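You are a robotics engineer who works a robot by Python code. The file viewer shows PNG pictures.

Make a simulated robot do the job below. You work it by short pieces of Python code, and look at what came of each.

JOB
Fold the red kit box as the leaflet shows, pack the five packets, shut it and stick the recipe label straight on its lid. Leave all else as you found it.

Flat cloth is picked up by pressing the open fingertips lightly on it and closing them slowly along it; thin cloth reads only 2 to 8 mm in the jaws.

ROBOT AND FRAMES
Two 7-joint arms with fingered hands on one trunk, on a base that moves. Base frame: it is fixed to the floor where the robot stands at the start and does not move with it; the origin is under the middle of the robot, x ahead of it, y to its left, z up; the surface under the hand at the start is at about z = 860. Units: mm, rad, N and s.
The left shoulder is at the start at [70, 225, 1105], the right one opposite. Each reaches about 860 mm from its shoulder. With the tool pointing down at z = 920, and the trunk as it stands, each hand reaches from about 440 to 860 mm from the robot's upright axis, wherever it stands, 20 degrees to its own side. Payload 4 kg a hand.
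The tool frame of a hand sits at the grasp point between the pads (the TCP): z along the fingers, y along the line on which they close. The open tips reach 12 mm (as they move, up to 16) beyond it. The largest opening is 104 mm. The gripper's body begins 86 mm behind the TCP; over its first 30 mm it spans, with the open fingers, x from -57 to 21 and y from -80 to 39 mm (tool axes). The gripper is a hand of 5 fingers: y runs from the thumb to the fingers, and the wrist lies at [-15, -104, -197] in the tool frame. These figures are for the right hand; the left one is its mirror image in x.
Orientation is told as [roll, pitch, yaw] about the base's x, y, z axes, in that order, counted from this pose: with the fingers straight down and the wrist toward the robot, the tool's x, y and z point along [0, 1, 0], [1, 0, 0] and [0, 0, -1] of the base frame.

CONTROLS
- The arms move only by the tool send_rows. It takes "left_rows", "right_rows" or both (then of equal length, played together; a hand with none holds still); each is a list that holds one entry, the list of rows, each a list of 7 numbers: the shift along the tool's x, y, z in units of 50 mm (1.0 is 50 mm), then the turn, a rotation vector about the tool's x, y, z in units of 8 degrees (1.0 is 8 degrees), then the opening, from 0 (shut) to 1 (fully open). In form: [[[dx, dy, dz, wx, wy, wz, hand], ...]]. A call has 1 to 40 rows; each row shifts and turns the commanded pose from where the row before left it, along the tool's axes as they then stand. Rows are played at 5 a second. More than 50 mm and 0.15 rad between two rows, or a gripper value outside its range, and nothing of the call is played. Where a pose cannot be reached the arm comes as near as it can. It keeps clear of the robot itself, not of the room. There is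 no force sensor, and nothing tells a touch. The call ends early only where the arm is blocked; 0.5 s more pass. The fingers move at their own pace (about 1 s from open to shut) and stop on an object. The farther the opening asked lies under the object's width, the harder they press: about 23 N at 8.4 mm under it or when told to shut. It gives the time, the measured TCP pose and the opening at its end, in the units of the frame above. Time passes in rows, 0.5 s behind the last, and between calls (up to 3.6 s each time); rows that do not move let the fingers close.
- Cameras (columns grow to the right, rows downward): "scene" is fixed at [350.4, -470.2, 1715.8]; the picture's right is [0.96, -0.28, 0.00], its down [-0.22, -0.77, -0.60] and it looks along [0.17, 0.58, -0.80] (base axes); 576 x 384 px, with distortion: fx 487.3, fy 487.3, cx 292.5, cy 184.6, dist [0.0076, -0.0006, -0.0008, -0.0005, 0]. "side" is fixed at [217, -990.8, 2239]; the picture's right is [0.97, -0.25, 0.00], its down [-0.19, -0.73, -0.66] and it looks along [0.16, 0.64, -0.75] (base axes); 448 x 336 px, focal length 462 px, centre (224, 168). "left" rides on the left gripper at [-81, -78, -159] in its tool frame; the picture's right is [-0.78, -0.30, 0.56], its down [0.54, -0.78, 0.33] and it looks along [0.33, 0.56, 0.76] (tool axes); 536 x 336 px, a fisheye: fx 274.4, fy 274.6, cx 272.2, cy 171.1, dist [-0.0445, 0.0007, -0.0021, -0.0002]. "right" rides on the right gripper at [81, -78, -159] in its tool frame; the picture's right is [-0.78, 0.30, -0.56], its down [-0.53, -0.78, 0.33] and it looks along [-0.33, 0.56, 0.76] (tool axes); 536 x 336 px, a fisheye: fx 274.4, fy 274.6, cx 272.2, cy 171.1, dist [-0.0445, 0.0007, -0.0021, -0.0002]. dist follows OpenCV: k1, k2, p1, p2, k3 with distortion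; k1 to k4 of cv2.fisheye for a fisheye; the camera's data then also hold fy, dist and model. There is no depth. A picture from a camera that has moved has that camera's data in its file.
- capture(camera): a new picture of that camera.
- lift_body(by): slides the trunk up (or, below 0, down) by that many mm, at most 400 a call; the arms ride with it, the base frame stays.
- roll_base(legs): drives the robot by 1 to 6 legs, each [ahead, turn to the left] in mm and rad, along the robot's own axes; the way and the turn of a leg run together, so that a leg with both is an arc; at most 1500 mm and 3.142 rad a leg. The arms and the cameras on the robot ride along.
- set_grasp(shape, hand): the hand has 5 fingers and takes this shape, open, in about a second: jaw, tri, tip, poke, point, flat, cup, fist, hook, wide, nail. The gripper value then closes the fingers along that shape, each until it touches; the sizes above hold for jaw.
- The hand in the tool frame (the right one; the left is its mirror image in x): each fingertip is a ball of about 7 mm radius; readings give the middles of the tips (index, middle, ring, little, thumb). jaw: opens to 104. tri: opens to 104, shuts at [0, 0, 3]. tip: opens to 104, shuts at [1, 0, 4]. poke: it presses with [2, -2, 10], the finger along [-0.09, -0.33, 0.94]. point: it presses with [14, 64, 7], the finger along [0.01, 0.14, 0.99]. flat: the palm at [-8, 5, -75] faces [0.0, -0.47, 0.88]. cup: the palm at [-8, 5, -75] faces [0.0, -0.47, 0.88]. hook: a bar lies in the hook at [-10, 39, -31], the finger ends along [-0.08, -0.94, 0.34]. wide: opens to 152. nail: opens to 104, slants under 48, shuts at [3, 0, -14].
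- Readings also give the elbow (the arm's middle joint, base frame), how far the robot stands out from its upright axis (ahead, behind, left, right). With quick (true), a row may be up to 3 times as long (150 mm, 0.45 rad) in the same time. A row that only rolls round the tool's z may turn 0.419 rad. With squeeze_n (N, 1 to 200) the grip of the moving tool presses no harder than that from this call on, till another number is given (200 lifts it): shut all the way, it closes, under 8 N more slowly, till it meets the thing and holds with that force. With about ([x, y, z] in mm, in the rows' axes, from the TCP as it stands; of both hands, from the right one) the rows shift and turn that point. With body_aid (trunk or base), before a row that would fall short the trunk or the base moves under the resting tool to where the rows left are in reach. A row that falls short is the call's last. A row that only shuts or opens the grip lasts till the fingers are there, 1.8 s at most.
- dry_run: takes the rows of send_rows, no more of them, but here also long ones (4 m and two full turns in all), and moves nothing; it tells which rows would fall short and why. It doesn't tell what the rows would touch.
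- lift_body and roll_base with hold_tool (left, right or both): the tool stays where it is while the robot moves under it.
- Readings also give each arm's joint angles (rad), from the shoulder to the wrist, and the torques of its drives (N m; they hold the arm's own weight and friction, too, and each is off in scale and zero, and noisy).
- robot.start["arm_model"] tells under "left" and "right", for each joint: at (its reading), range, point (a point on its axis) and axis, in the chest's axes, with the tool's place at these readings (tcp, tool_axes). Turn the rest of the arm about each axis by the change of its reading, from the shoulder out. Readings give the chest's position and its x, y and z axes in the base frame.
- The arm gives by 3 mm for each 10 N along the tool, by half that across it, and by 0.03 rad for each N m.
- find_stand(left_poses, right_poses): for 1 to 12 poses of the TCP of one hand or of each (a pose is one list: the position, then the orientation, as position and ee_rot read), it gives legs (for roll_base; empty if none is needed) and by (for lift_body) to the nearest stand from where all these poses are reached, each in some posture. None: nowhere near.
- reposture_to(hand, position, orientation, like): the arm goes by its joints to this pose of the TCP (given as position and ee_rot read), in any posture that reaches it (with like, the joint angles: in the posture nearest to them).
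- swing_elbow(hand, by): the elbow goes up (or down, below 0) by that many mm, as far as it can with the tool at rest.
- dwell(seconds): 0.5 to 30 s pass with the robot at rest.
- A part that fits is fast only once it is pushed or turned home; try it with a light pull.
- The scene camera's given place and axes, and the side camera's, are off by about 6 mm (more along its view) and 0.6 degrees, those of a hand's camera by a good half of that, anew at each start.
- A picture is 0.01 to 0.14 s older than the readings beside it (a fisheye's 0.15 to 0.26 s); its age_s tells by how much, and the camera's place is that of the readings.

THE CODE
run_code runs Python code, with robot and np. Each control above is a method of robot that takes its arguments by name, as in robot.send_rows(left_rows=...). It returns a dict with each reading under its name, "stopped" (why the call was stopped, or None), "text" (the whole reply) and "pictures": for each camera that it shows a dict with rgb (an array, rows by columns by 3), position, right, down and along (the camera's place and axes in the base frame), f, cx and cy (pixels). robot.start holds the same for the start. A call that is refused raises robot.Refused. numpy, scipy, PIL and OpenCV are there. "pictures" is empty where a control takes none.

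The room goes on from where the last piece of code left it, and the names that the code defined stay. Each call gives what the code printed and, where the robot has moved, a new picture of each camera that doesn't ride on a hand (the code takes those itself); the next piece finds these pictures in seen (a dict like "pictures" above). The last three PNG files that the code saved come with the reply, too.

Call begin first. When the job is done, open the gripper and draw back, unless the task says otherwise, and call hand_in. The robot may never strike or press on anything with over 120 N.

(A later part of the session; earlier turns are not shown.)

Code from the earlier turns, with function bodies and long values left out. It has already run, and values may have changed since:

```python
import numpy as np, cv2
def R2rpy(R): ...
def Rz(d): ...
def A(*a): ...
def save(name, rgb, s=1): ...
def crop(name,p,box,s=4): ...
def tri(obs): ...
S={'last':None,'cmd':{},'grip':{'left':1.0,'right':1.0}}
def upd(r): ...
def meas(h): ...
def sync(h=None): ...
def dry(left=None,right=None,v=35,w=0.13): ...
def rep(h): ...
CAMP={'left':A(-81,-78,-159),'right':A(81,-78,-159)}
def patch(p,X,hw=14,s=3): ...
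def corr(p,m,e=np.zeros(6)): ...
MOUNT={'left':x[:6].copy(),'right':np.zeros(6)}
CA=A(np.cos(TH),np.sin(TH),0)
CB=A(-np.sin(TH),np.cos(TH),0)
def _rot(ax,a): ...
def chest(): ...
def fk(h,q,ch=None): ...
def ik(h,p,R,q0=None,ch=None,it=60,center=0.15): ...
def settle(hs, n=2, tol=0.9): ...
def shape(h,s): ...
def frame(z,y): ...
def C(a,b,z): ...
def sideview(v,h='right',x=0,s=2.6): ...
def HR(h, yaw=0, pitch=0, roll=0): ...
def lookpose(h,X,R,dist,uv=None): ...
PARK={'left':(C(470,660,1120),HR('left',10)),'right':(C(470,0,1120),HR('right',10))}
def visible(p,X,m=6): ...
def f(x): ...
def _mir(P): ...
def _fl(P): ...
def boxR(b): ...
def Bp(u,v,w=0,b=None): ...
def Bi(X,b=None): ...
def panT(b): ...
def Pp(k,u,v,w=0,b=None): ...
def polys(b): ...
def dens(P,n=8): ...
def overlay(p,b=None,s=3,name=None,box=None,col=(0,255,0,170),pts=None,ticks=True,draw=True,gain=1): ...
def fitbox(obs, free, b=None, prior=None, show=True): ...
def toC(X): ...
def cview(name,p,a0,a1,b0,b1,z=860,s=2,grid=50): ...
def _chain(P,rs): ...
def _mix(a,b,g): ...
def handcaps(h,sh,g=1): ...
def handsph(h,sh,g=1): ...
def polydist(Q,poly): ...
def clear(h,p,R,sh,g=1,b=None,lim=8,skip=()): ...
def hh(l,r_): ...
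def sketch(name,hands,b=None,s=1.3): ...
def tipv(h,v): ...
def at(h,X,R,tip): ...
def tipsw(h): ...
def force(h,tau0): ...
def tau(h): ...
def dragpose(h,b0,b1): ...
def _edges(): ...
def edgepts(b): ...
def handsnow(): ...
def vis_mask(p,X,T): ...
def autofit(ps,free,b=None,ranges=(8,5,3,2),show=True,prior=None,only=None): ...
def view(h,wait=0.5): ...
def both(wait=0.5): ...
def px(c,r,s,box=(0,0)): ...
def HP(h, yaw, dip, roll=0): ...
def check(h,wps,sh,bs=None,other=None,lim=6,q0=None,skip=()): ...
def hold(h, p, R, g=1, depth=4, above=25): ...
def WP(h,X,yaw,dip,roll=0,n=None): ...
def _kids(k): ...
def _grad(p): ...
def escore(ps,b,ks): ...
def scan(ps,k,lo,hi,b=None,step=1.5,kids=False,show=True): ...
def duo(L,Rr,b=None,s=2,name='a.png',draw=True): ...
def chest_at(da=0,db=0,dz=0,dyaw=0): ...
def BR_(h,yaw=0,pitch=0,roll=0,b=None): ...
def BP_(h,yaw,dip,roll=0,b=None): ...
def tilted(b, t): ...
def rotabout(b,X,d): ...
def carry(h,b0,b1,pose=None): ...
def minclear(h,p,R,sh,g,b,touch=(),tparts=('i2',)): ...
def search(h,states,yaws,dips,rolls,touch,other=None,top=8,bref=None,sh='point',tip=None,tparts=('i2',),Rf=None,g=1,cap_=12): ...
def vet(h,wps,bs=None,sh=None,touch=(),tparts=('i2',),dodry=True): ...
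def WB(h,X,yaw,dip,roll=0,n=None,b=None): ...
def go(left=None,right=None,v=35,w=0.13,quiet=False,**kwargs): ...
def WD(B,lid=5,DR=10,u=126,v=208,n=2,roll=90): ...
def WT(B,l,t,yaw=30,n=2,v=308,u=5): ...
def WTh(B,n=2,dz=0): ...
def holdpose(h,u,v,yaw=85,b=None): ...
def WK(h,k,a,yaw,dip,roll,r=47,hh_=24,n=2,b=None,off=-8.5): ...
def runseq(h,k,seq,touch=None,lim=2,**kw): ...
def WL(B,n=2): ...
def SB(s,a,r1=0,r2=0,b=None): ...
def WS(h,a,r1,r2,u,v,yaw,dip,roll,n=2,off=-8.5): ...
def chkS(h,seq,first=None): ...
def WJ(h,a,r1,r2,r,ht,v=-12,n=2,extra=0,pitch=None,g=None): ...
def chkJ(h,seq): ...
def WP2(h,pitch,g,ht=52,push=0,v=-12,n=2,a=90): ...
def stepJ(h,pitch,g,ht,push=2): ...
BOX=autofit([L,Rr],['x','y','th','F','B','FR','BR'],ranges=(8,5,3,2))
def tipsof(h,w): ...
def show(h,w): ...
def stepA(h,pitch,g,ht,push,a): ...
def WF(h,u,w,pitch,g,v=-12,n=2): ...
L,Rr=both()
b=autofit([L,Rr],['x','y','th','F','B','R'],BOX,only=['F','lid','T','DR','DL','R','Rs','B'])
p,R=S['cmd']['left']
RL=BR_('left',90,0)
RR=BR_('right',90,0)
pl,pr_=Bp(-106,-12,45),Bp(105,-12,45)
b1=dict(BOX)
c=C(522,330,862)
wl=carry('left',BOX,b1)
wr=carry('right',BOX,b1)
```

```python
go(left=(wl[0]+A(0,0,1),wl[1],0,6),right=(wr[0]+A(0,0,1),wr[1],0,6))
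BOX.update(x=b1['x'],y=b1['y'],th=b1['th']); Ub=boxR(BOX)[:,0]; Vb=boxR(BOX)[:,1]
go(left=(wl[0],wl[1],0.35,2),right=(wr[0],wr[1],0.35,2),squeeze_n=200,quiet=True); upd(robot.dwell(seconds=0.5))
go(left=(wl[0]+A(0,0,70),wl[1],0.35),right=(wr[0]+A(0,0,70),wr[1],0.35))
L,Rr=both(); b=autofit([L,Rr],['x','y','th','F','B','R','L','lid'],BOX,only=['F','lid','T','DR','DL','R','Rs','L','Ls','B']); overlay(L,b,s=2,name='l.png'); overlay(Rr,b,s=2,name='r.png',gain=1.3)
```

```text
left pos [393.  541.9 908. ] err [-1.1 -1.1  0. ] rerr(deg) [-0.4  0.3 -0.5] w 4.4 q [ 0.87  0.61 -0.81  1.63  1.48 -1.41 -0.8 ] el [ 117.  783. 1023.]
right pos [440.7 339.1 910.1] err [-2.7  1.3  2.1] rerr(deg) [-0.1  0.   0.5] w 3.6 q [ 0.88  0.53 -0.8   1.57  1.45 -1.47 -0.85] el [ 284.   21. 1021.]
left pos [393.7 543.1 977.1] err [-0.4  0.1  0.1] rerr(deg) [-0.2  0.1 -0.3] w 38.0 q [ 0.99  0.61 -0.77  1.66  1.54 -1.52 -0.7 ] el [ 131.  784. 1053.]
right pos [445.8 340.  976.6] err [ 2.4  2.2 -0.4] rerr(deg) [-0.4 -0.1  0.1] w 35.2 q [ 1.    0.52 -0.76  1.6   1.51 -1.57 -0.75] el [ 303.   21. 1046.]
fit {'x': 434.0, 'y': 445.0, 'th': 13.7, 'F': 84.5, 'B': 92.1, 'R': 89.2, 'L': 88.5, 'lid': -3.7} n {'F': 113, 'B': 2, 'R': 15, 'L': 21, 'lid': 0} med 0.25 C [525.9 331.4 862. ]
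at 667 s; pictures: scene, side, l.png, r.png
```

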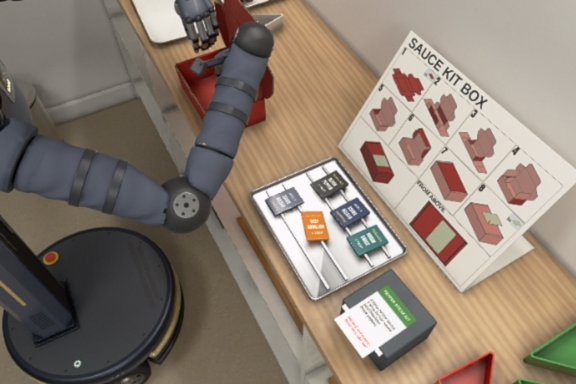

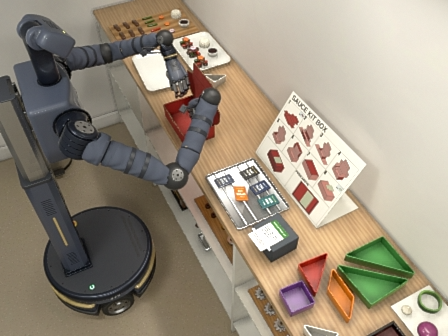

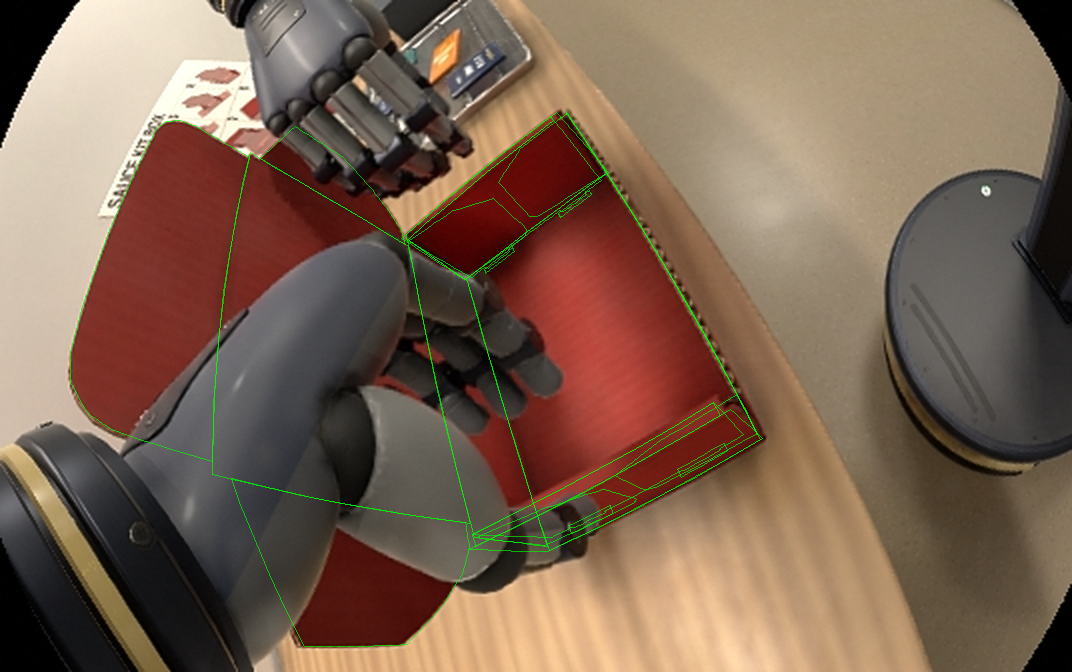

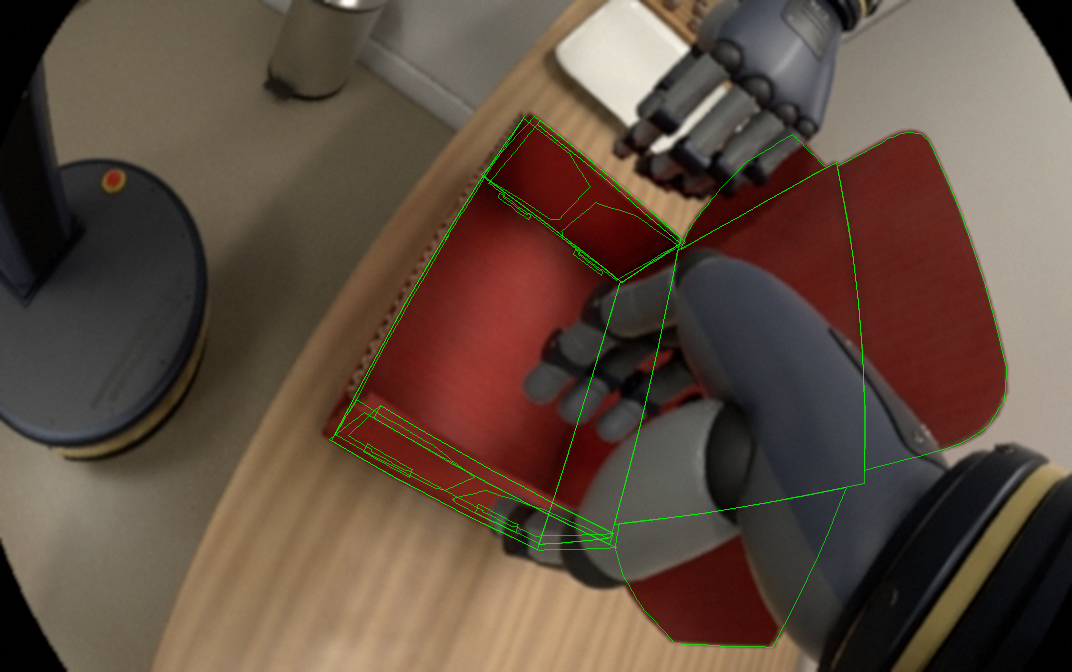

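```python
print(PARK)
Sc=view('scene',0); cview('c.png',Sc,430,700,-260,60,z=885,s=3.2,grid=25)
```

```text
(h, X, R, dist, uv=None)
{'left': (array([ 302.94 ,  751.483, 1120.   ]), array([[-0.061,  0.998,  0.   ],
       [ 0.998,  0.061,  0.   ],
       [ 0.   ,  0.   , -1.   ]])), 'right': (array([ 457.014,  109.719, 1120.   ]), array([[-0.399,  0.917,  0.   ],
       [ 0.917,  0.399,  0.   ],
       [ 0.   ,  0.   , -1.   ]]))}
at 667 s; pictures: c.png
```

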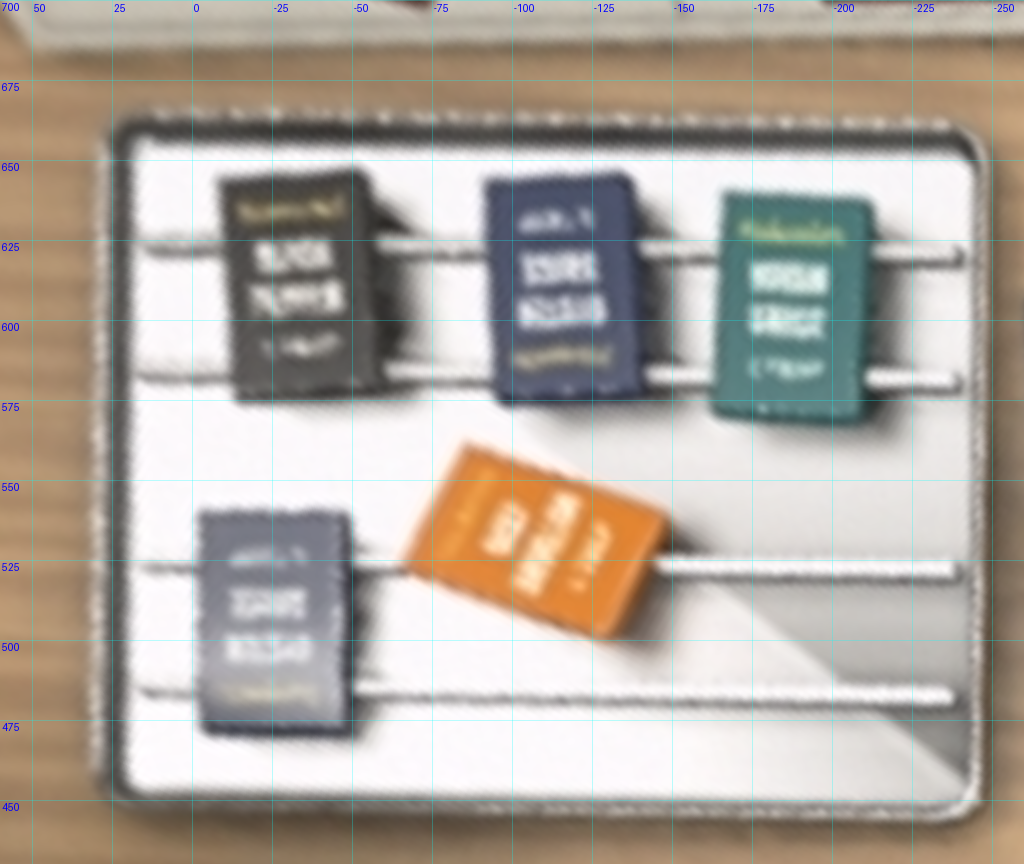

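```python
BOX.update(x=b['x']-1.5,y=b['y']-0.5,th=13.6,F=87,B=89,lid=0,R=90,L=89)
X=C(555,-100,878)
R1=HR('right',20,0); p1=lookpose('right',X,R1,300); print(toC(p1))
p,R=S['cmd']['right']
wr=[(p+A(0,0,40)-CB*40-CA*20,R,0.5),(p1,R1,1)]
pl,Rl=S['cmd']['left']; wl=[(pl+A(0,0,30)+CB*30-CA*30,HR('left',80,10),0.5)]
print(vet('right',wr),vet('left',wl))
st=robot.start['pictures']['scene']; cview('b.png',corr(dict(st,model=Sc.get('model')),MOUNT['scene']),430,700,-260,60,z=885,s=2,grid=25)
```

```text
[ 508.083 -198.836  975.282]
vet right min (34.6, 'lid:l0', 0) of 30 hands 120.0
vet left min (36.1, 'lid:l0', 0) of 4 hands 119.6
34.6 36.1
at 667 s; pictures: scene, side, b.png
```

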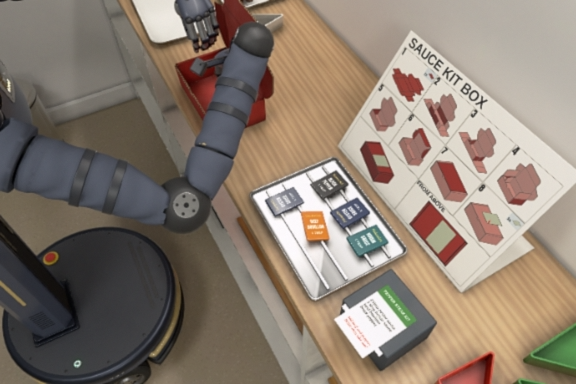

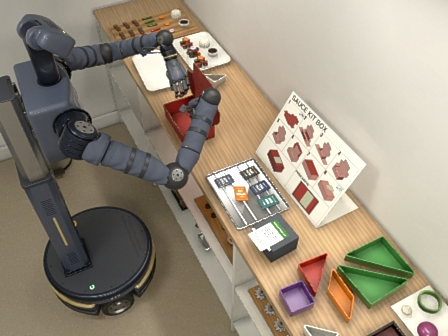

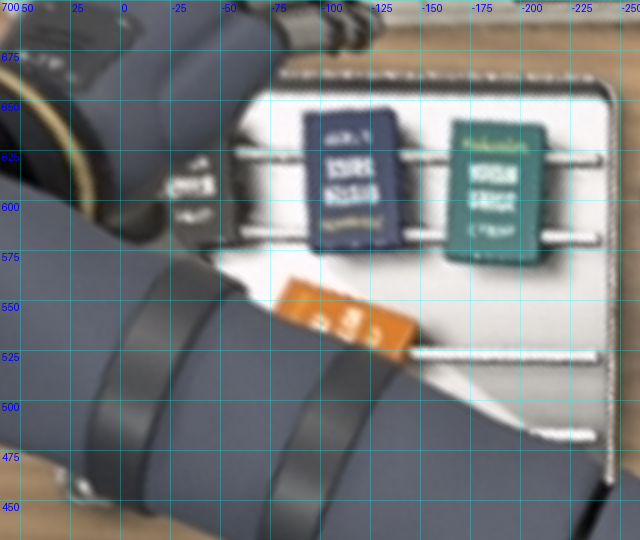

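```python
go(left=wl,right=wr); T1=view('right'); overlay(T1,s=2,name='r.png',gain=1.3,draw=False)
R2=HR('right',65,15); p2=lookpose('right',X,R2,290); print(toC(p2))
if vet('right',[(p2,R2,1)])>10:
    go(right=(p2,R2,1)); T2=view('right'); overlay(T2,s=2,name='l.png',gain=1.3,draw=False)
```

```text
left pos [ 356.   564.  1008.1] err [-2.  -1.2  1.1] rerr(deg) [ 0.1  0.1 -0.4] w 50.9 q [ 0.84  0.81 -0.61  1.9   1.63 -1.35 -0.55] el [  70.  826. 1047.]
right pos [539.8 -77.3 977.9] err [-0.7 -2.6  2.6] rerr(deg) [0.3 0.  0. ] w 95.7 q [ 0.56  1.27 -0.33  1.41  1.56 -1.19 -0.47] el [ 156. -172. 1117.]
[ 585.375 -216.983  944.9  ]
vet right min (5.3, 'disp:t1', 8) of 9 hands 576.2
right hand would fall short: row 6, 7 (row 6: the arm is stretched; short by 8.0 mm and 0.07 rad; no clear posture reaches the last pose from here; it does with the base 200.0 mm ahead and 0.0 to the left; it does with the tool turned by [-0.105, -0.489, -0.14] rad about the base axes; with body_aid the robot looks for a place from which the rows a
at 673 s; pictures: scene, side, r.png
```

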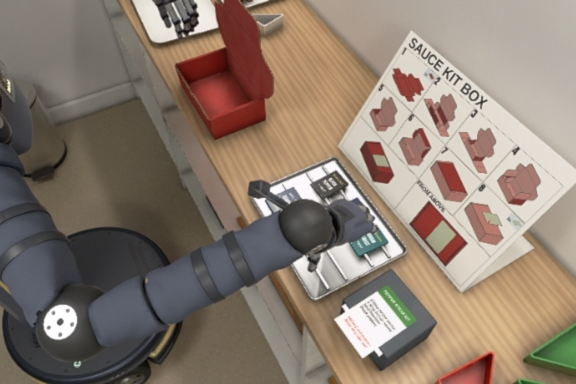

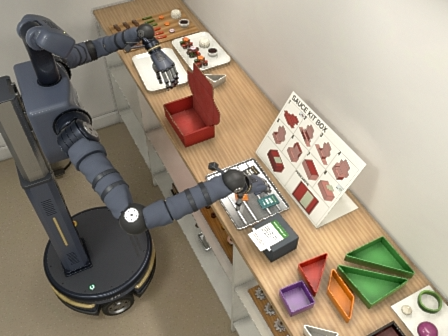

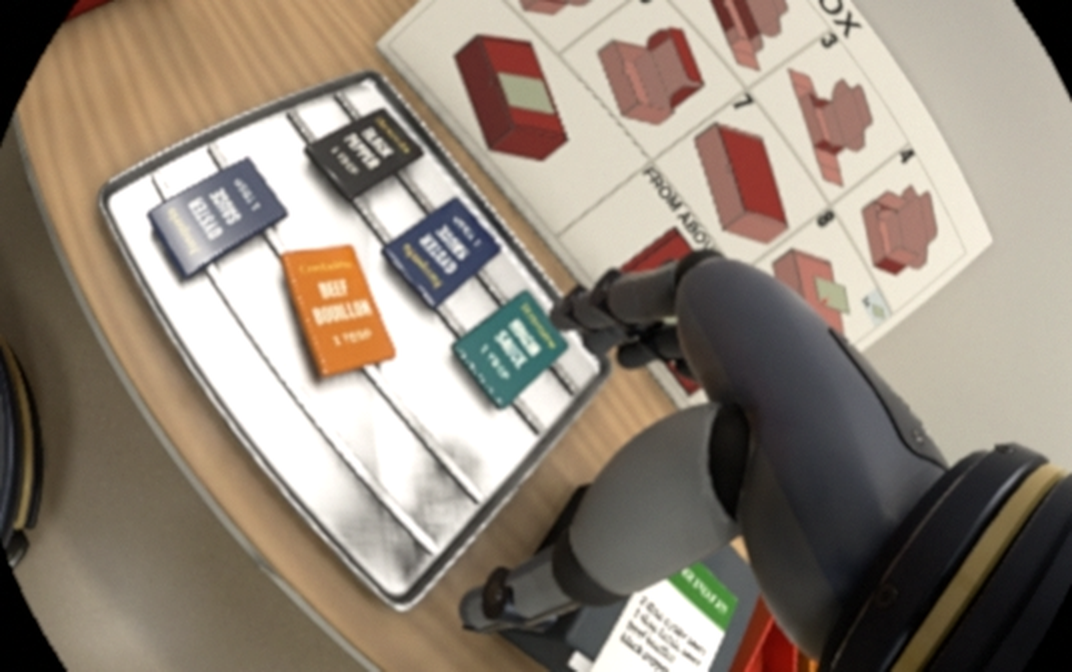

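```python
print(toC(A(*T1['position'])), S['last'].get('stands out') , [k for k in S['last'].keys()])
for yaw,pit,d in [(-15,20,270),(-25,25,260),(-10,30,280),(0,35,300)]:
    R2=HR('right',yaw,pit); p2=lookpose('right',X,R2,d); print(yaw,pit,toC(p2).round(),toC(p2+R2@CAMP['right']).round(),clear('right',p2,R2,'jaw',1,BOX,30),np.round(ik('right',p2,R2)[1:4],2))
```

```text
[ 405.94  -148.489 1137.476] [614.0, 270.0, 537.0, 627.0] ['stopped', 'text', 't', 'left_position', 'left_ee_rot', 'left_gripper_width', 'left_shape', 'left_fingertips', 'left_joint angles', 'left_joint torques', 'left_elbow', 'right_position', 'right_ee_rot', 'right_gripper_width', 'right_shape', 'right_fingertips', 'right_joint angles', 'right_joint torques', 'right_elbow', 'trunk travel left (down, up)', 'robot x, y, heading', 'stands out', 'chest position', 'chest axes', 'pictures']
-15 20 [ 455. -153.  924.] [ 352.  -42. 1047.] {} [0.   0.   0.43]
-25 25 [ 451. -137.  911.] [ 360.   -5. 1022.] {'counter': (24.8, 't2')} [0.   0.   0.34]
-10 30 [ 445. -159.  914.] [ 314.  -54. 1012.] {'counter': (29.7, 't2')} [0.   0.   0.44]
0 35 [ 435. -177.  913.] [280. -96. 999.] {} [0.   0.   0.59]
at 673 s; pictures: none, as the robot has not moved
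```

```python
R2=HR('right',-12,25); p2=lookpose('right',X,R2,270)
if vet('right',[(p2,R2,1)])>10:
    go(right=(p2,R2,1)); T2=view('right'); overlay(T2,s=4,name='l.png',gain=1.2,draw=False,box=(40,40,330,280)); overlay(T1,s=4,name='r.png',gain=1.2,draw=False,box=(40,30,330,270))
```

```text
vet right min (29.7, 'counter:t2', 7) of 8 hands 474.0
right pos [478.9 -46.  916.9] err [0.6 1.2 0.3] rerr(deg) [-0.2 -0.1  0.2] w 95.7 q [ 0.74  1.71 -1.32  2.06 -0.16 -0.52  1.83] el [  77. -203. 1219.]
at 679 s; pictures: scene, side, l.png, r.png
```

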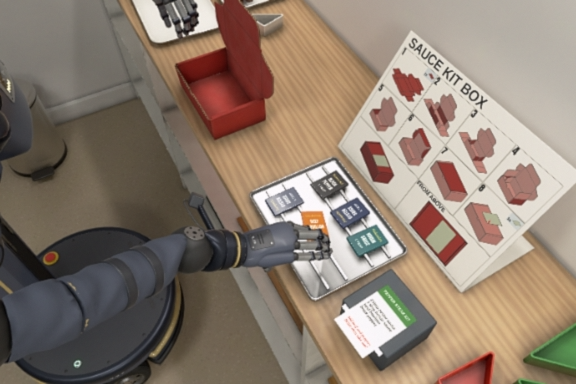

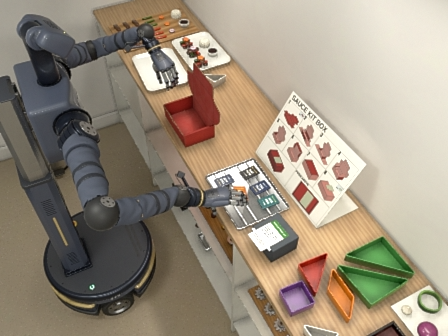

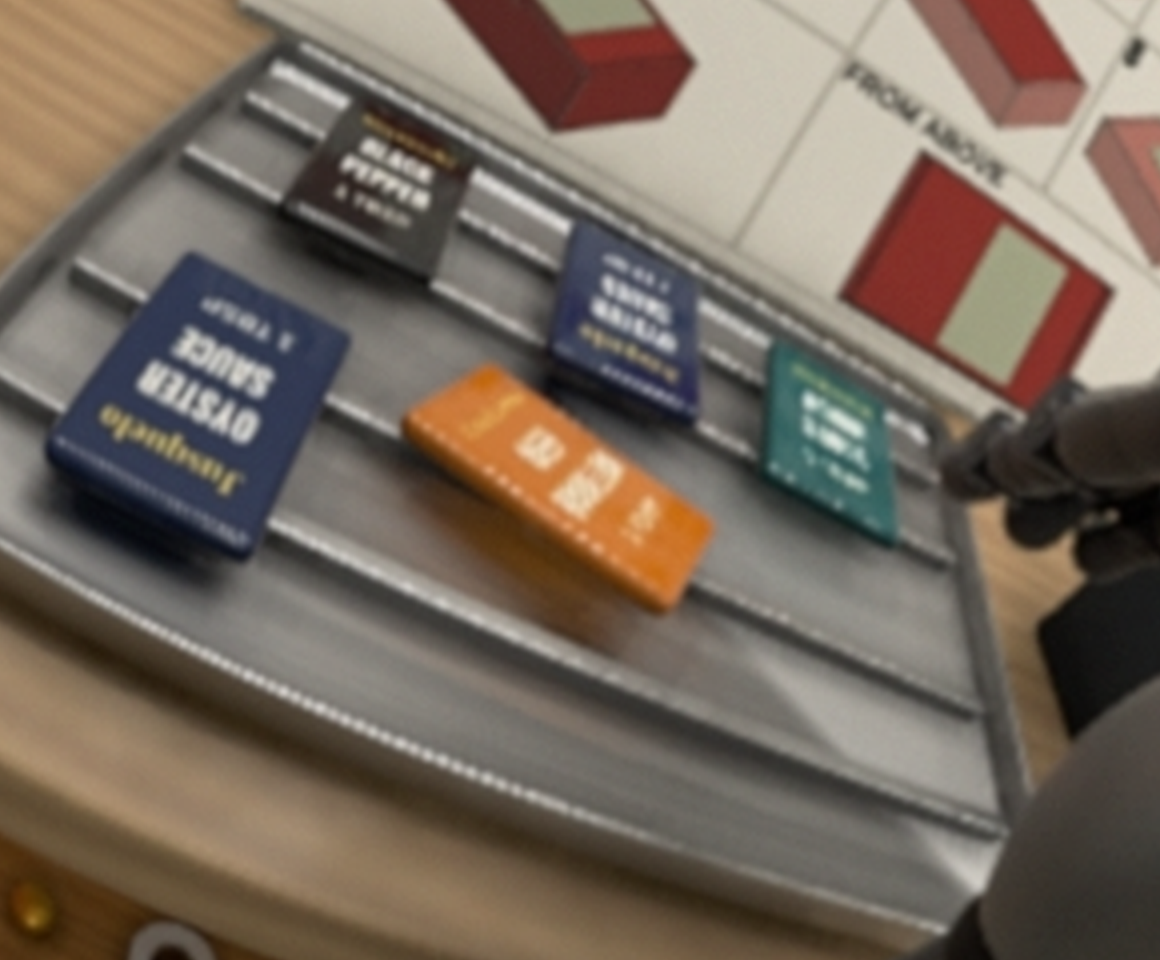

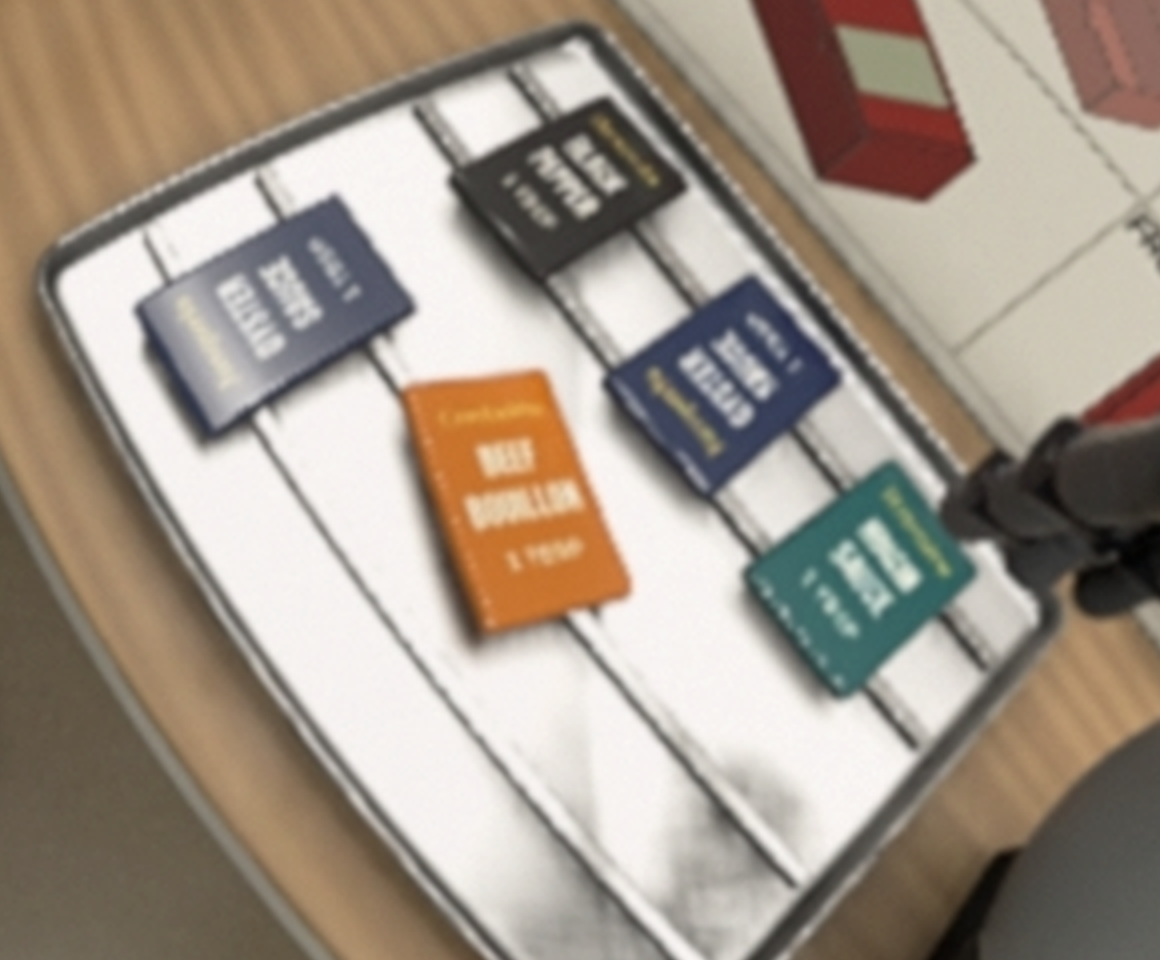

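```python
PK={'oy1':([(190,252),(352,330),(250,545),(48,437)],[(335,194),(415,303),(213,428),(137,303)]),
'or':([(490,363),(714,520),(667,603),(403,412)],[(545,370),(631,588),(490,628),(405,385)]),
'bk':([(362,92),(478,160),(433,275),(283,200)],[(608,97),(688,180),(545,272),(452,175)]),
'oy2':([(578,218),(700,285),(697,412),(548,340)],[(755,273),(843,370),(712,488),(607,372)]),
'gr':([(775,338),(885,400),(897,535),(762,462)],[(893,459),(976,565),(848,690),(746,567)]),
'rod':([(75,263),(975,708),(185,150),(950,555)],[(260,172),(803,878),(420,103),(922,740)]),
'rim':([(295,36),(930,395)],[(583,22),(1056,612)])}
PC={}
for k,(a2,a1) in PK.items():
    Q=[];E=[]
    for q2,q1 in zip(a2,a1):
        Xq,e=tri([(T2,*px(*q2,4,(40,40))),(T1,*px(*q1,4,(40,30)))]); Q.append(toC(Xq)); E.append(e[0])
    Q=np.array(Q); PC[k]=Q; print(k,Q.round(1).tolist(),E,'mean',Q.mean(0).round(1),'sides',[round(float(np.linalg.norm(Q[i]-Q[i-1])),1) for i in range(len(Q))])
z=875
im=np.hstack([cview(None,p,440,680,-255,45,z=z,s=2.2,grid=25) for p in (T1,T2)]); save('c.png',im)
```

```text
oy1 [[539.6, 5.1, 877.3], [539.7, -39.8, 878.9], [471.4, -39.8, 877.5], [471.3, 5.5, 877.5]] [0.7, 0.3, 0.7, 0.2] mean [505.5 -17.3 877.8] sides [68.3, 45.0, 68.3, 45.3]
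or [[564.5, -75.1, 871.1], [539.8, -139.8, 877.1], [499.3, -125.3, 882.4], [523.2, -58.8, 877.9]] [0.4, 0.1, 0.1, 0.1] mean [531.7 -99.8 877.1] sides [44.8, 69.5, 43.3, 70.8]
bk [[641.6, -3.7, 881.2], [645.9, -46.1, 879.0], [581.5, -50.9, 875.8], [576.4, -5.9, 876.8]] [0.3, 1.4, 1.2, 0.1] mean [611.4 -26.7 878.2] sides [65.3, 42.7, 64.7, 45.2]
oy2 [[644.6, -84.5, 878.1], [644.5, -128.7, 879.9], [579.3, -132.6, 877.8], [576.9, -87.0, 877.0]] [0.0, 1.4, 0.5, 0.2] mean [ 611.3 -108.2  878.2] sides [67.7, 44.2, 65.4, 45.7]
gr [[639.8, -159.8, 878.3], [636.1, -202.5, 881.1], [571.0, -201.1, 878.0], [572.8, -155.3, 876.8]] [0.1, 0.3, 0.4, 0.5] mean [ 604.9 -179.7  878.5] sides [67.2, 43.0, 65.2, 45.9]
rod [[527.1, 30.2, 868.9], [525.4, -230.3, 868.4], [588.7, 29.9, 868.3], [583.2, -228.9, 872.3]] [0.7, 0.4, 0.2, 0.1] mean [556.1 -99.8 869.5] sides [265.1, 260.5, 267.8, 258.9]
rim [[653.8, 28.7, 882.0], [656.6, -230.5, 879.2]] [0.8, 4.6] mean [ 655.2 -100.9  880.6] sides [259.3, 259.3]
at 679 s; pictures: c.png
```

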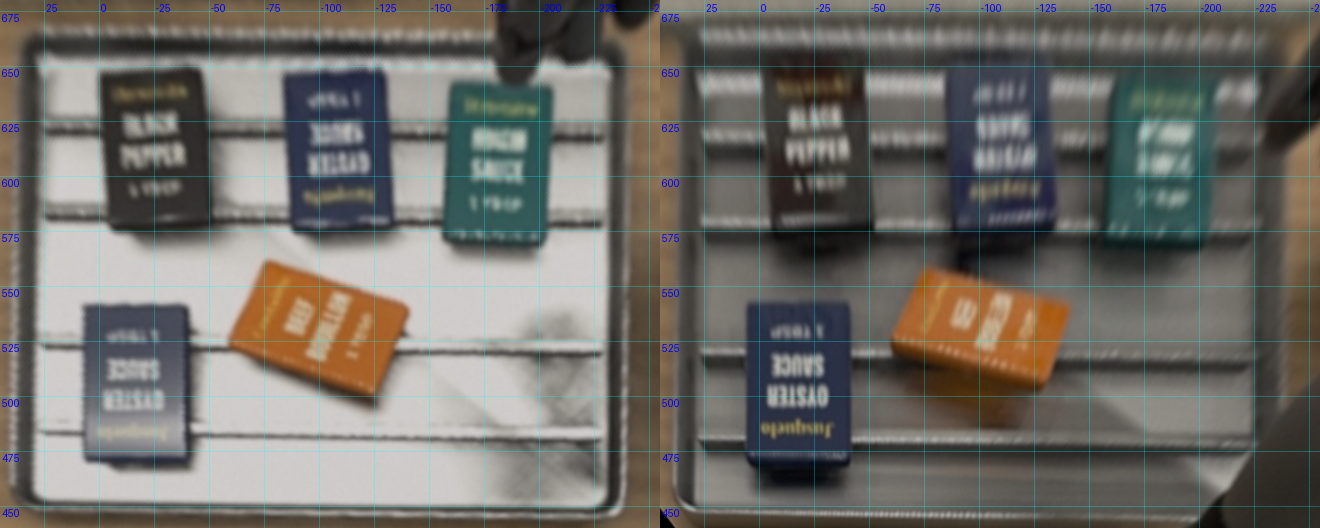

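```python
def chest_at(a,b,hd=13.5,dz=0):
    x,y,th=S['last']['robot x, y, heading']; t,R=chest(); Rd=Rz(hd-np.degrees(th)); c=C(a,b,0)
    return c+Rd@(t-A(x,y,0))+A(0,0,dz),Rd@R
print(S['last']['trunk travel left (down, up)'],chest()[0],toC(A(*S['last']['robot x, y, heading'][:2],0)))
qR=[0.8,0.6,-0.78,1.8,1.4,-1.4,-0.6]
for a,b_,dz in [(40,170,0),(40,170,-60),(70,150,0),(70,150,-60),(40,120,-40)]:
    ch=chest_at(a,b_,13.5,dz); out=[]
    for p,R in [(C(605,-180,875),HR('right',88)),(C(605,-27,875),HR('right',93)),(C(505,-17,875),HR('right',90)),(C(532,-100,875),HR('right',-20)),(C(515,366,875),HR('right',90)),(C(515,366,1000),HR('right',90))]:
        q,ep,er,mg,pts=ik('right',p,R,qR,ch); out.append((round(ep),round(mg,2),round(q[3],2)))
    print(a,b_,dz,out)
```

```text
[-689.0, 251.0] [ -90.1  327.7 1193.3] [ -9.271 340.06    0.   ]
40 170 0 [(0, np.float64(0.5), np.float64(1.07)), (0, np.float64(0.61), np.float64(1.28)), (0, np.float64(0.73), np.float64(1.78)), (0, np.float64(0.38), np.float64(2.14)), (0, np.float64(0.36), np.float64(1.26)), (0, np.float64(0.37), np.float64(1.33))]
40 170 -60 [(0, np.float64(0.45), np.float64(1.14)), (0, np.float64(0.56), np.float64(1.34)), (0, np.float64(0.67), np.float64(1.83)), (0, np.float64(0.32), np.float64(2.2)), (0, np.float64(0.37), np.float64(1.31)), (0, np.float64(0.36), np.float64(1.31))]
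70 150 0 [(0, np.float64(0.56), np.float64(1.29)), (0, np.float64(0.65), np.float64(1.45)), (0, np.float64(0.61), np.float64(1.91)), (0, np.float64(0.27), np.float64(2.24)), (0, np.float64(0.33), np.float64(1.32)), (0, np.float64(0.34), np.float64(1.39))]
70 150 -60 [(0, np.float64(0.5), np.float64(1.35)), (0, np.float64(0.6), np.float64(1.51)), (0, np.float64(0.55), np.float64(1.96)), (0, np.float64(0.21), np.float64(2.31)), (0, np.float64(0.34), np.float64(1.37)), (0, np.float64(0.33), np.float64(1.37))]
40 120 -40 [(0, np.float64(0.52), np.float64(1.24)), (0, np.float64(0.62), np.float64(1.35)), (0, np.float64(0.67), np.float64(1.84)), (0, np.float64(0.33), np.float64(2.18)), (0, np.float64(0.21), np.float64(1.11)), (0, np.float64(0.21), np.float64(1.14))]
at 679 s; pictures: none, as the robot has not moved
```

```python
p,R=S['cmd']['right']; go(right=(p+A(0,0,130),R,1),quiet=True)
pR=C(470,20,1050); RR=HR('right',50,0)
q,*_=ik('right',pR,RR,qR); print(q)
r=upd(robot.reposture_to(hand='right',position=pR.tolist(),orientation=R2rpy(RR).tolist(),like=q.tolist())); sync('right'); rep('right')
wl=[(C(400,720,1050),HR('left',30,0),0.5)]
if vet('left',wl)>20: go(left=wl)
upd(robot.lift_body(by=140)); sync()
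print(S['cmd']['left'][0],S['cmd']['right'][0])
```

```text
[ 0.96   1.213 -0.648  1.884  1.686 -1.344 -0.332]
right pos [ 451.6  129.7 1050.3] err [0. 0. 0.] rerr(deg) [0. 0. 0.] w 95.7 q [ 0.91  1.19 -0.59  1.88  1.67 -1.36 -0.34] el [ 197. -152. 1130.]
vet left min (60.3, 'DL:l1', 0) of 18 hands 358.8
left pos [ 221.8  793.7 1053.2] err [0.9 0.2 3.2] rerr(deg) [-0.2 -0.2 -0.1] w 51.3 q [ 0.55  2.   -0.62  2.15  2.04 -0.72 -0.28] el [-179.  848. 1311.]
[ 221.6  795.  1191.1] [ 452.9  129.2 1187.9]
at 691 s; pictures: scene, side
```

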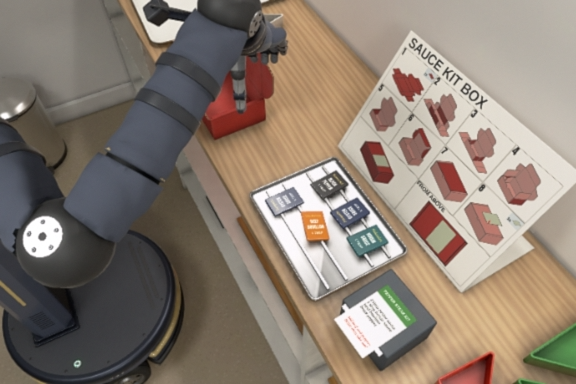

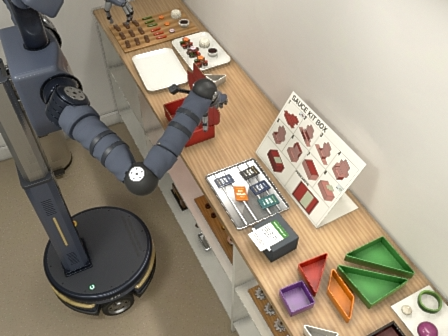

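```python
def base_to(a,b,hd=13.5,back=False):
    x,y,th=S['last']['robot x, y, heading']; c=C(a,b,0); d=c[:2]-A(x,y); L_=np.linalg.norm(d); ang=np.arctan2(d[1],d[0])
    wrap=lambda t:(t+np.pi)%(2*np.pi)-np.pi
    if back: ang=wrap(ang+np.pi); L_=-L_
    legs=[[0,float(wrap(ang-th))],[float(L_),0],[0,float(wrap(np.radians(hd)-ang))]]; print(legs)
    r=upd(robot.roll_base(legs=legs)); sync(); x,y,th=r['robot x, y, heading']
    print(r['stopped'],toC(A(x,y,0)).round(1),round(np.degrees(th),1))
base_to(40,170)
upd(robot.lift_body(by=-140)); sync(); rep('left'); rep('right'); print(toC(S['cmd']['left'][0]),toC(S['cmd']['right'][0]))
```

```text
[[0, -1.2551729260082451], [177.05376485590355, 0], [0, 1.2887923750274801]]
None [ 38.  166.6   0. ] 15.0
left pos [ 280.1  657.1 1051.2] err [0. 0. 0.] rerr(deg) [0. 0. 0.] w 51.3 q [ 0.55  2.   -0.61  2.14  2.04 -0.73 -0.28] el [-124.  691. 1310.]
right pos [ 547.7    7.  1051. ] err [0. 0. 0.] rerr(deg) [0. 0. 0.] w 95.7 q [ 0.93  1.2  -0.6   1.88  1.68 -1.36 -0.33] el [ 307. -289. 1128.]
[ 425.758  573.556 1051.2  ] [ 534.201 -121.051 1051.   ]
at 704 s; pictures: scene, side
```

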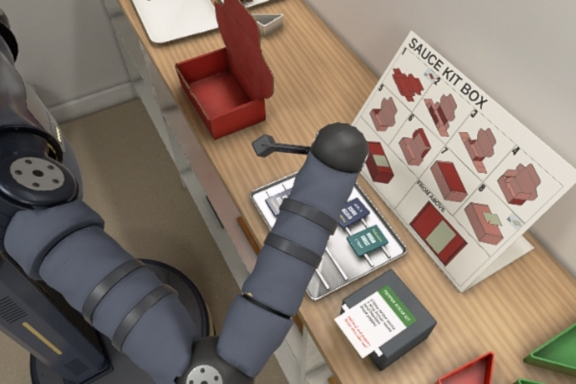

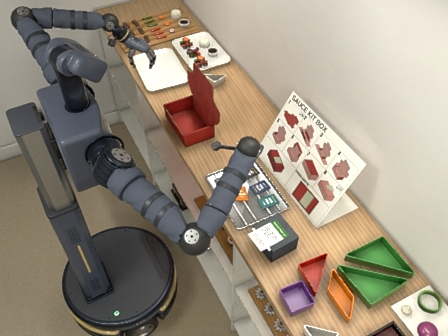

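```python
qL=[0.84,0.81,-0.61,1.9,1.63,-1.35,-0.55]
pL=C(470,530,1030); RL=HR('left',70,10); q,*_=ik('left',pL,RL,qL); print(q)
upd(robot.reposture_to(hand='left',position=pL.tolist(),orientation=R2rpy(RL).tolist(),like=q.tolist())); sync('left'); rep('left')
shape('right','tri')
RG=HR('right',90); w=(C(503,-17,935),RG,0.6)
print(vet('right',[w])); go(right=w); settle('right')
print(S['last']['right_fingertips'],S['last']['right_gripper_width'])
def pkpts(k): return np.array([C(*q) for q in PC[k]])
L,Rr=both(); overlay(Rr,s=2,name='r.png',pts=np.vstack([pkpts(k) for k in ('oy1','or','bk','oy2','gr')]),gain=1.2)
b=autofit([L,Rr],['x','y','th','F','B','R','L','lid'],BOX,only=['F','lid','T','DR','DL','R','Rs','L','Ls','B']); overlay(L,b,s=2,name='l.png')
```

```text
[ 0.379  1.311 -0.136  1.8    2.05  -1.378 -0.939]
left pos [ 332.1  625.6 1030.9] err [0. 0. 0.] rerr(deg) [0. 0. 0.] w 51.3 q [ 0.38  1.31 -0.13  1.8   2.05 -1.38 -0.94] el [ -26.  730. 1120.]
vet right min (42.0, 'tray:m2', 10) of 11 hands 455.7
42.0
right pos [492.6 103.8 936.8] err [-0.5  2.9  1.8] rerr(deg) [-0.3  0.  -0.1] w 66.2 q [ 0.83  0.93 -0.78  1.85  1.67 -1.39 -0.83] el [ 346. -232. 1062.]
[[8.8, 38.2, 2.9], [-9.3, 37.5, 4.0], [-25.4, -6.8, -54.8], [-36.6, -8.6, -61.9], [0.1, -38.3, 3.3]] 62.9
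fit {'x': 429.2, 'y': 444.8, 'th': 13.5, 'F': 86.5, 'B': 89.4, 'R': 91.6, 'L': 89.5, 'lid': -1.1} n {'F': 102, 'B': 29, 'R': 48, 'L': 42, 'lid': 0} med 0.08 C [521.2 332.3 862. ]
at 713 s; pictures: scene, side, r.png, l.png
```

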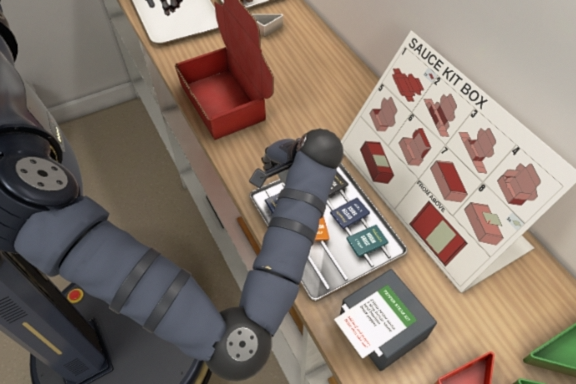

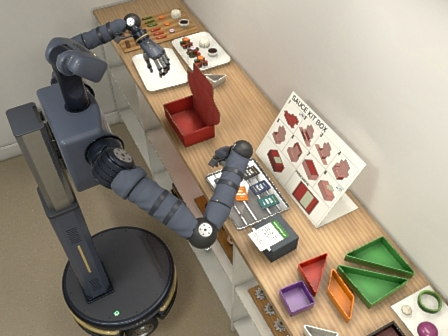

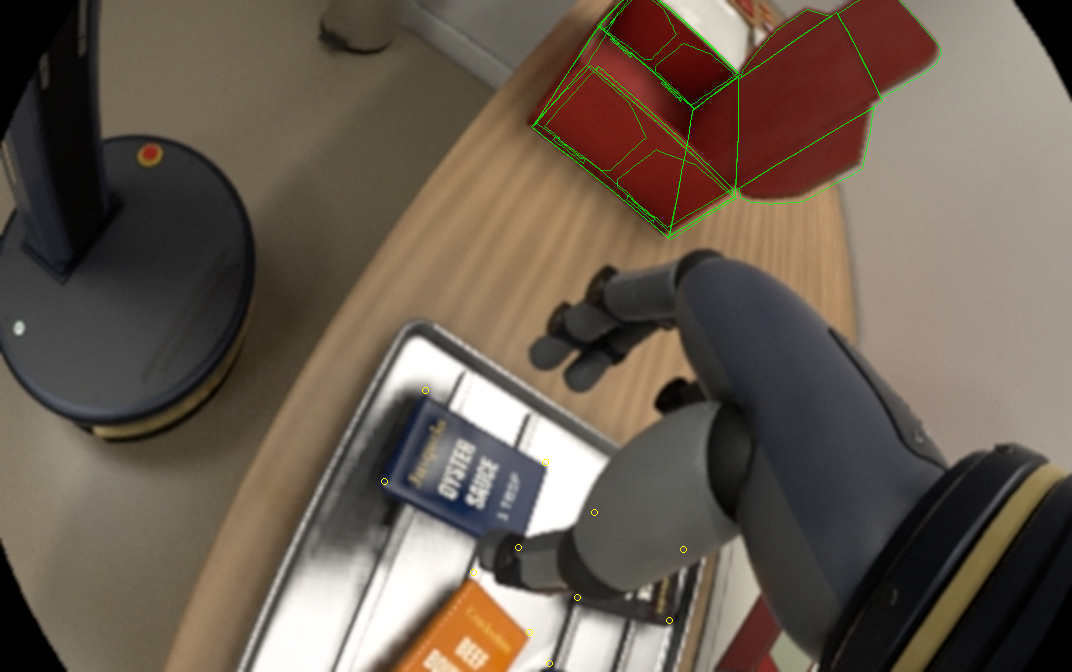

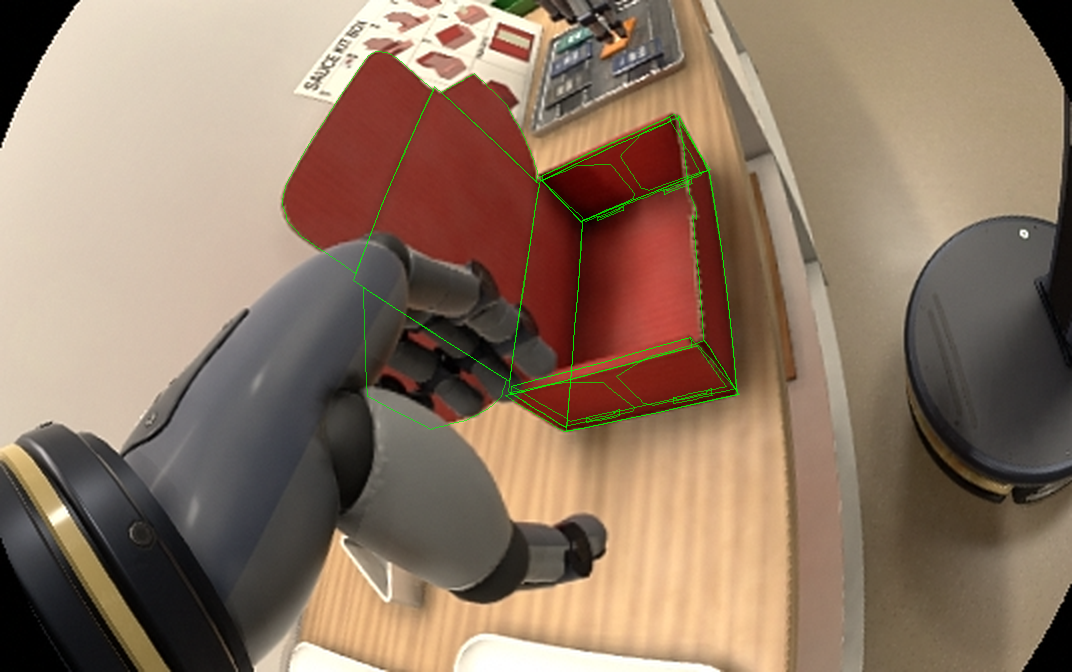

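```python
BOX.update({k:b[k] for k in ('x','y','th','F','B','R','L','lid')}); Ub=boxR(BOX)[:,0]; Vb=boxR(BOX)[:,1]
def pick(a,b_,yaw,z=876,g=0.56,sq=7,roll=0,pitch=0):
    R=HR('right',yaw,pitch,roll); p=C(a,b_,z)
    go(right=(p+A(0,0,22),R,g),quiet=True); upd(robot.dwell(seconds=0.5)); settle('right',tol=0.6)
    t0=tau('right'); go(right=(p,R,g,3)); print('force',force('right',t0).round(1),toC(tipsw('right'))[[0,1,4]].round(1).tolist())
    go(right=(p,R,0.25,1),squeeze_n=sq,quiet=True); upd(robot.dwell(seconds=0.5)); print('width',S['last']['right_gripper_width'],toC(tipsw('right'))[[0,1,4]].round(1).tolist())
    go(right=[(p+A(0,0,16),R,0.25,2),(p+A(0,0,50),R,0.25,2)],quiet=True); print('width',S['last']['right_gripper_width'])
    Rr=view('right'); overlay(Rr,s=2,name='r.png',draw=False,gain=1.2); return Rr
Rr=pick(505,-18.5,90)
```

```text
right pos [497.3  97.  876.2] err [ 1.9 -2.9  0.2] rerr(deg) [-0.2  0.1 -0.4] w 60.0 q [ 0.72  0.92 -0.8   1.78  1.62 -1.3  -0.94] el [ 330. -233. 1048.]
force [ 0.7 -0.1  2.2] [[497.7, 14.7, 871.9], [515.8, 14.7, 872.4], [505.9, -58.8, 873.7]]
width 43.7 [[498.0, 6.2, 871.4], [514.1, 5.3, 872.2], [506.5, -53.6, 873.0]]
width 43.7
at 720 s; pictures: scene, side, r.png
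```

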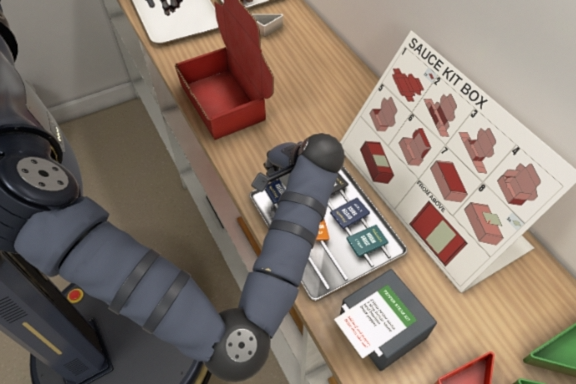

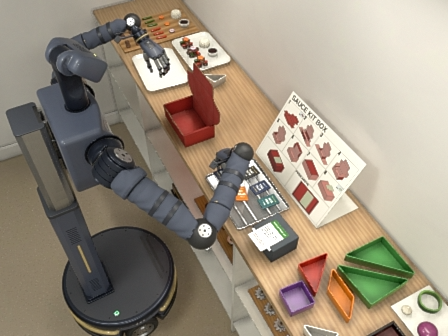

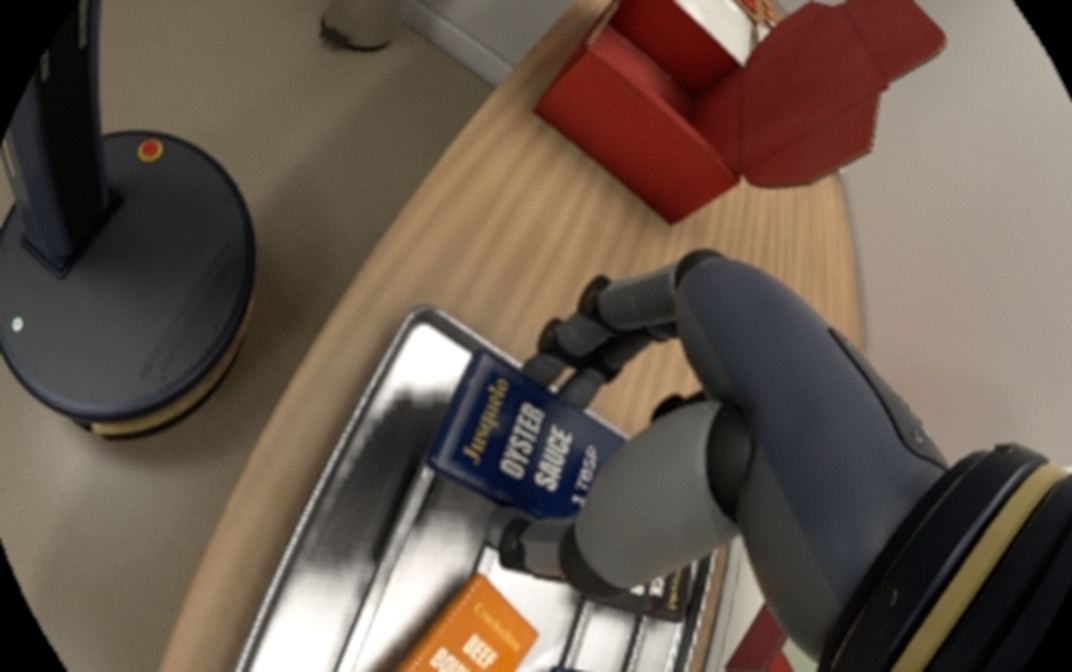

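```python
def place(u,v,z,yaw=90,g=0.56,roll=0,pitch=0):
    R=BR_('right',yaw,pitch,roll); p=Bp(u,v,0); p[2]=z
    pc,Rc=S['cmd']['right']; top=p.copy(); top[2]=975
    w=[(A(pc[0],pc[1],975),Rc,None),(top,R,None),(p+A(0,0,15),R,None)]
    print('at release',clear('right',p,R,'tri',g,BOX,10))
    S['grip']['right'],g0=0.45,S['grip']['right']; c=vet('right',w); S['grip']['right']=g0
    if c<3: print('NOT MOVED'); return
    go(right=w[:2],quiet=True); go(right=w[2],quiet=True); settle('right'); print('width',S['last']['right_gripper_width'])
    t0=tau('right'); go(right=(p,R,None,3)); print('force',force('right',t0).round(1))
    go(right=(p,R,g,1),quiet=True); upd(robot.dwell(seconds=0.5))
    go(right=[(p+A(0,0,20),R,g,2),(top,R,g)],quiet=True)
    L=view('left'); overlay(L,s=2,name='l.png',draw=False)
place(-36,-8,874)
```

```text
at release {'base': (0.2, 'm2'), 'Li': (9.9, 'm0'), 'counter': (3.0, 'm2')}
vet right min (11.6, 'Li:m0', 35) of 36 hands 81.9
width 42.7
right pos [413.1 478.  873.4] err [ 0.1  0.  -0.6] rerr(deg) [ 0.2  0.1 -0.2] w 42.7 q [ 1.09 -0.02 -1.28  1.29  1.26 -1.09 -0.39] el [ 397.   73. 1043.]
force [-0.  -1.8  5.8]
at 729 s; pictures: scene, side, l.png
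```

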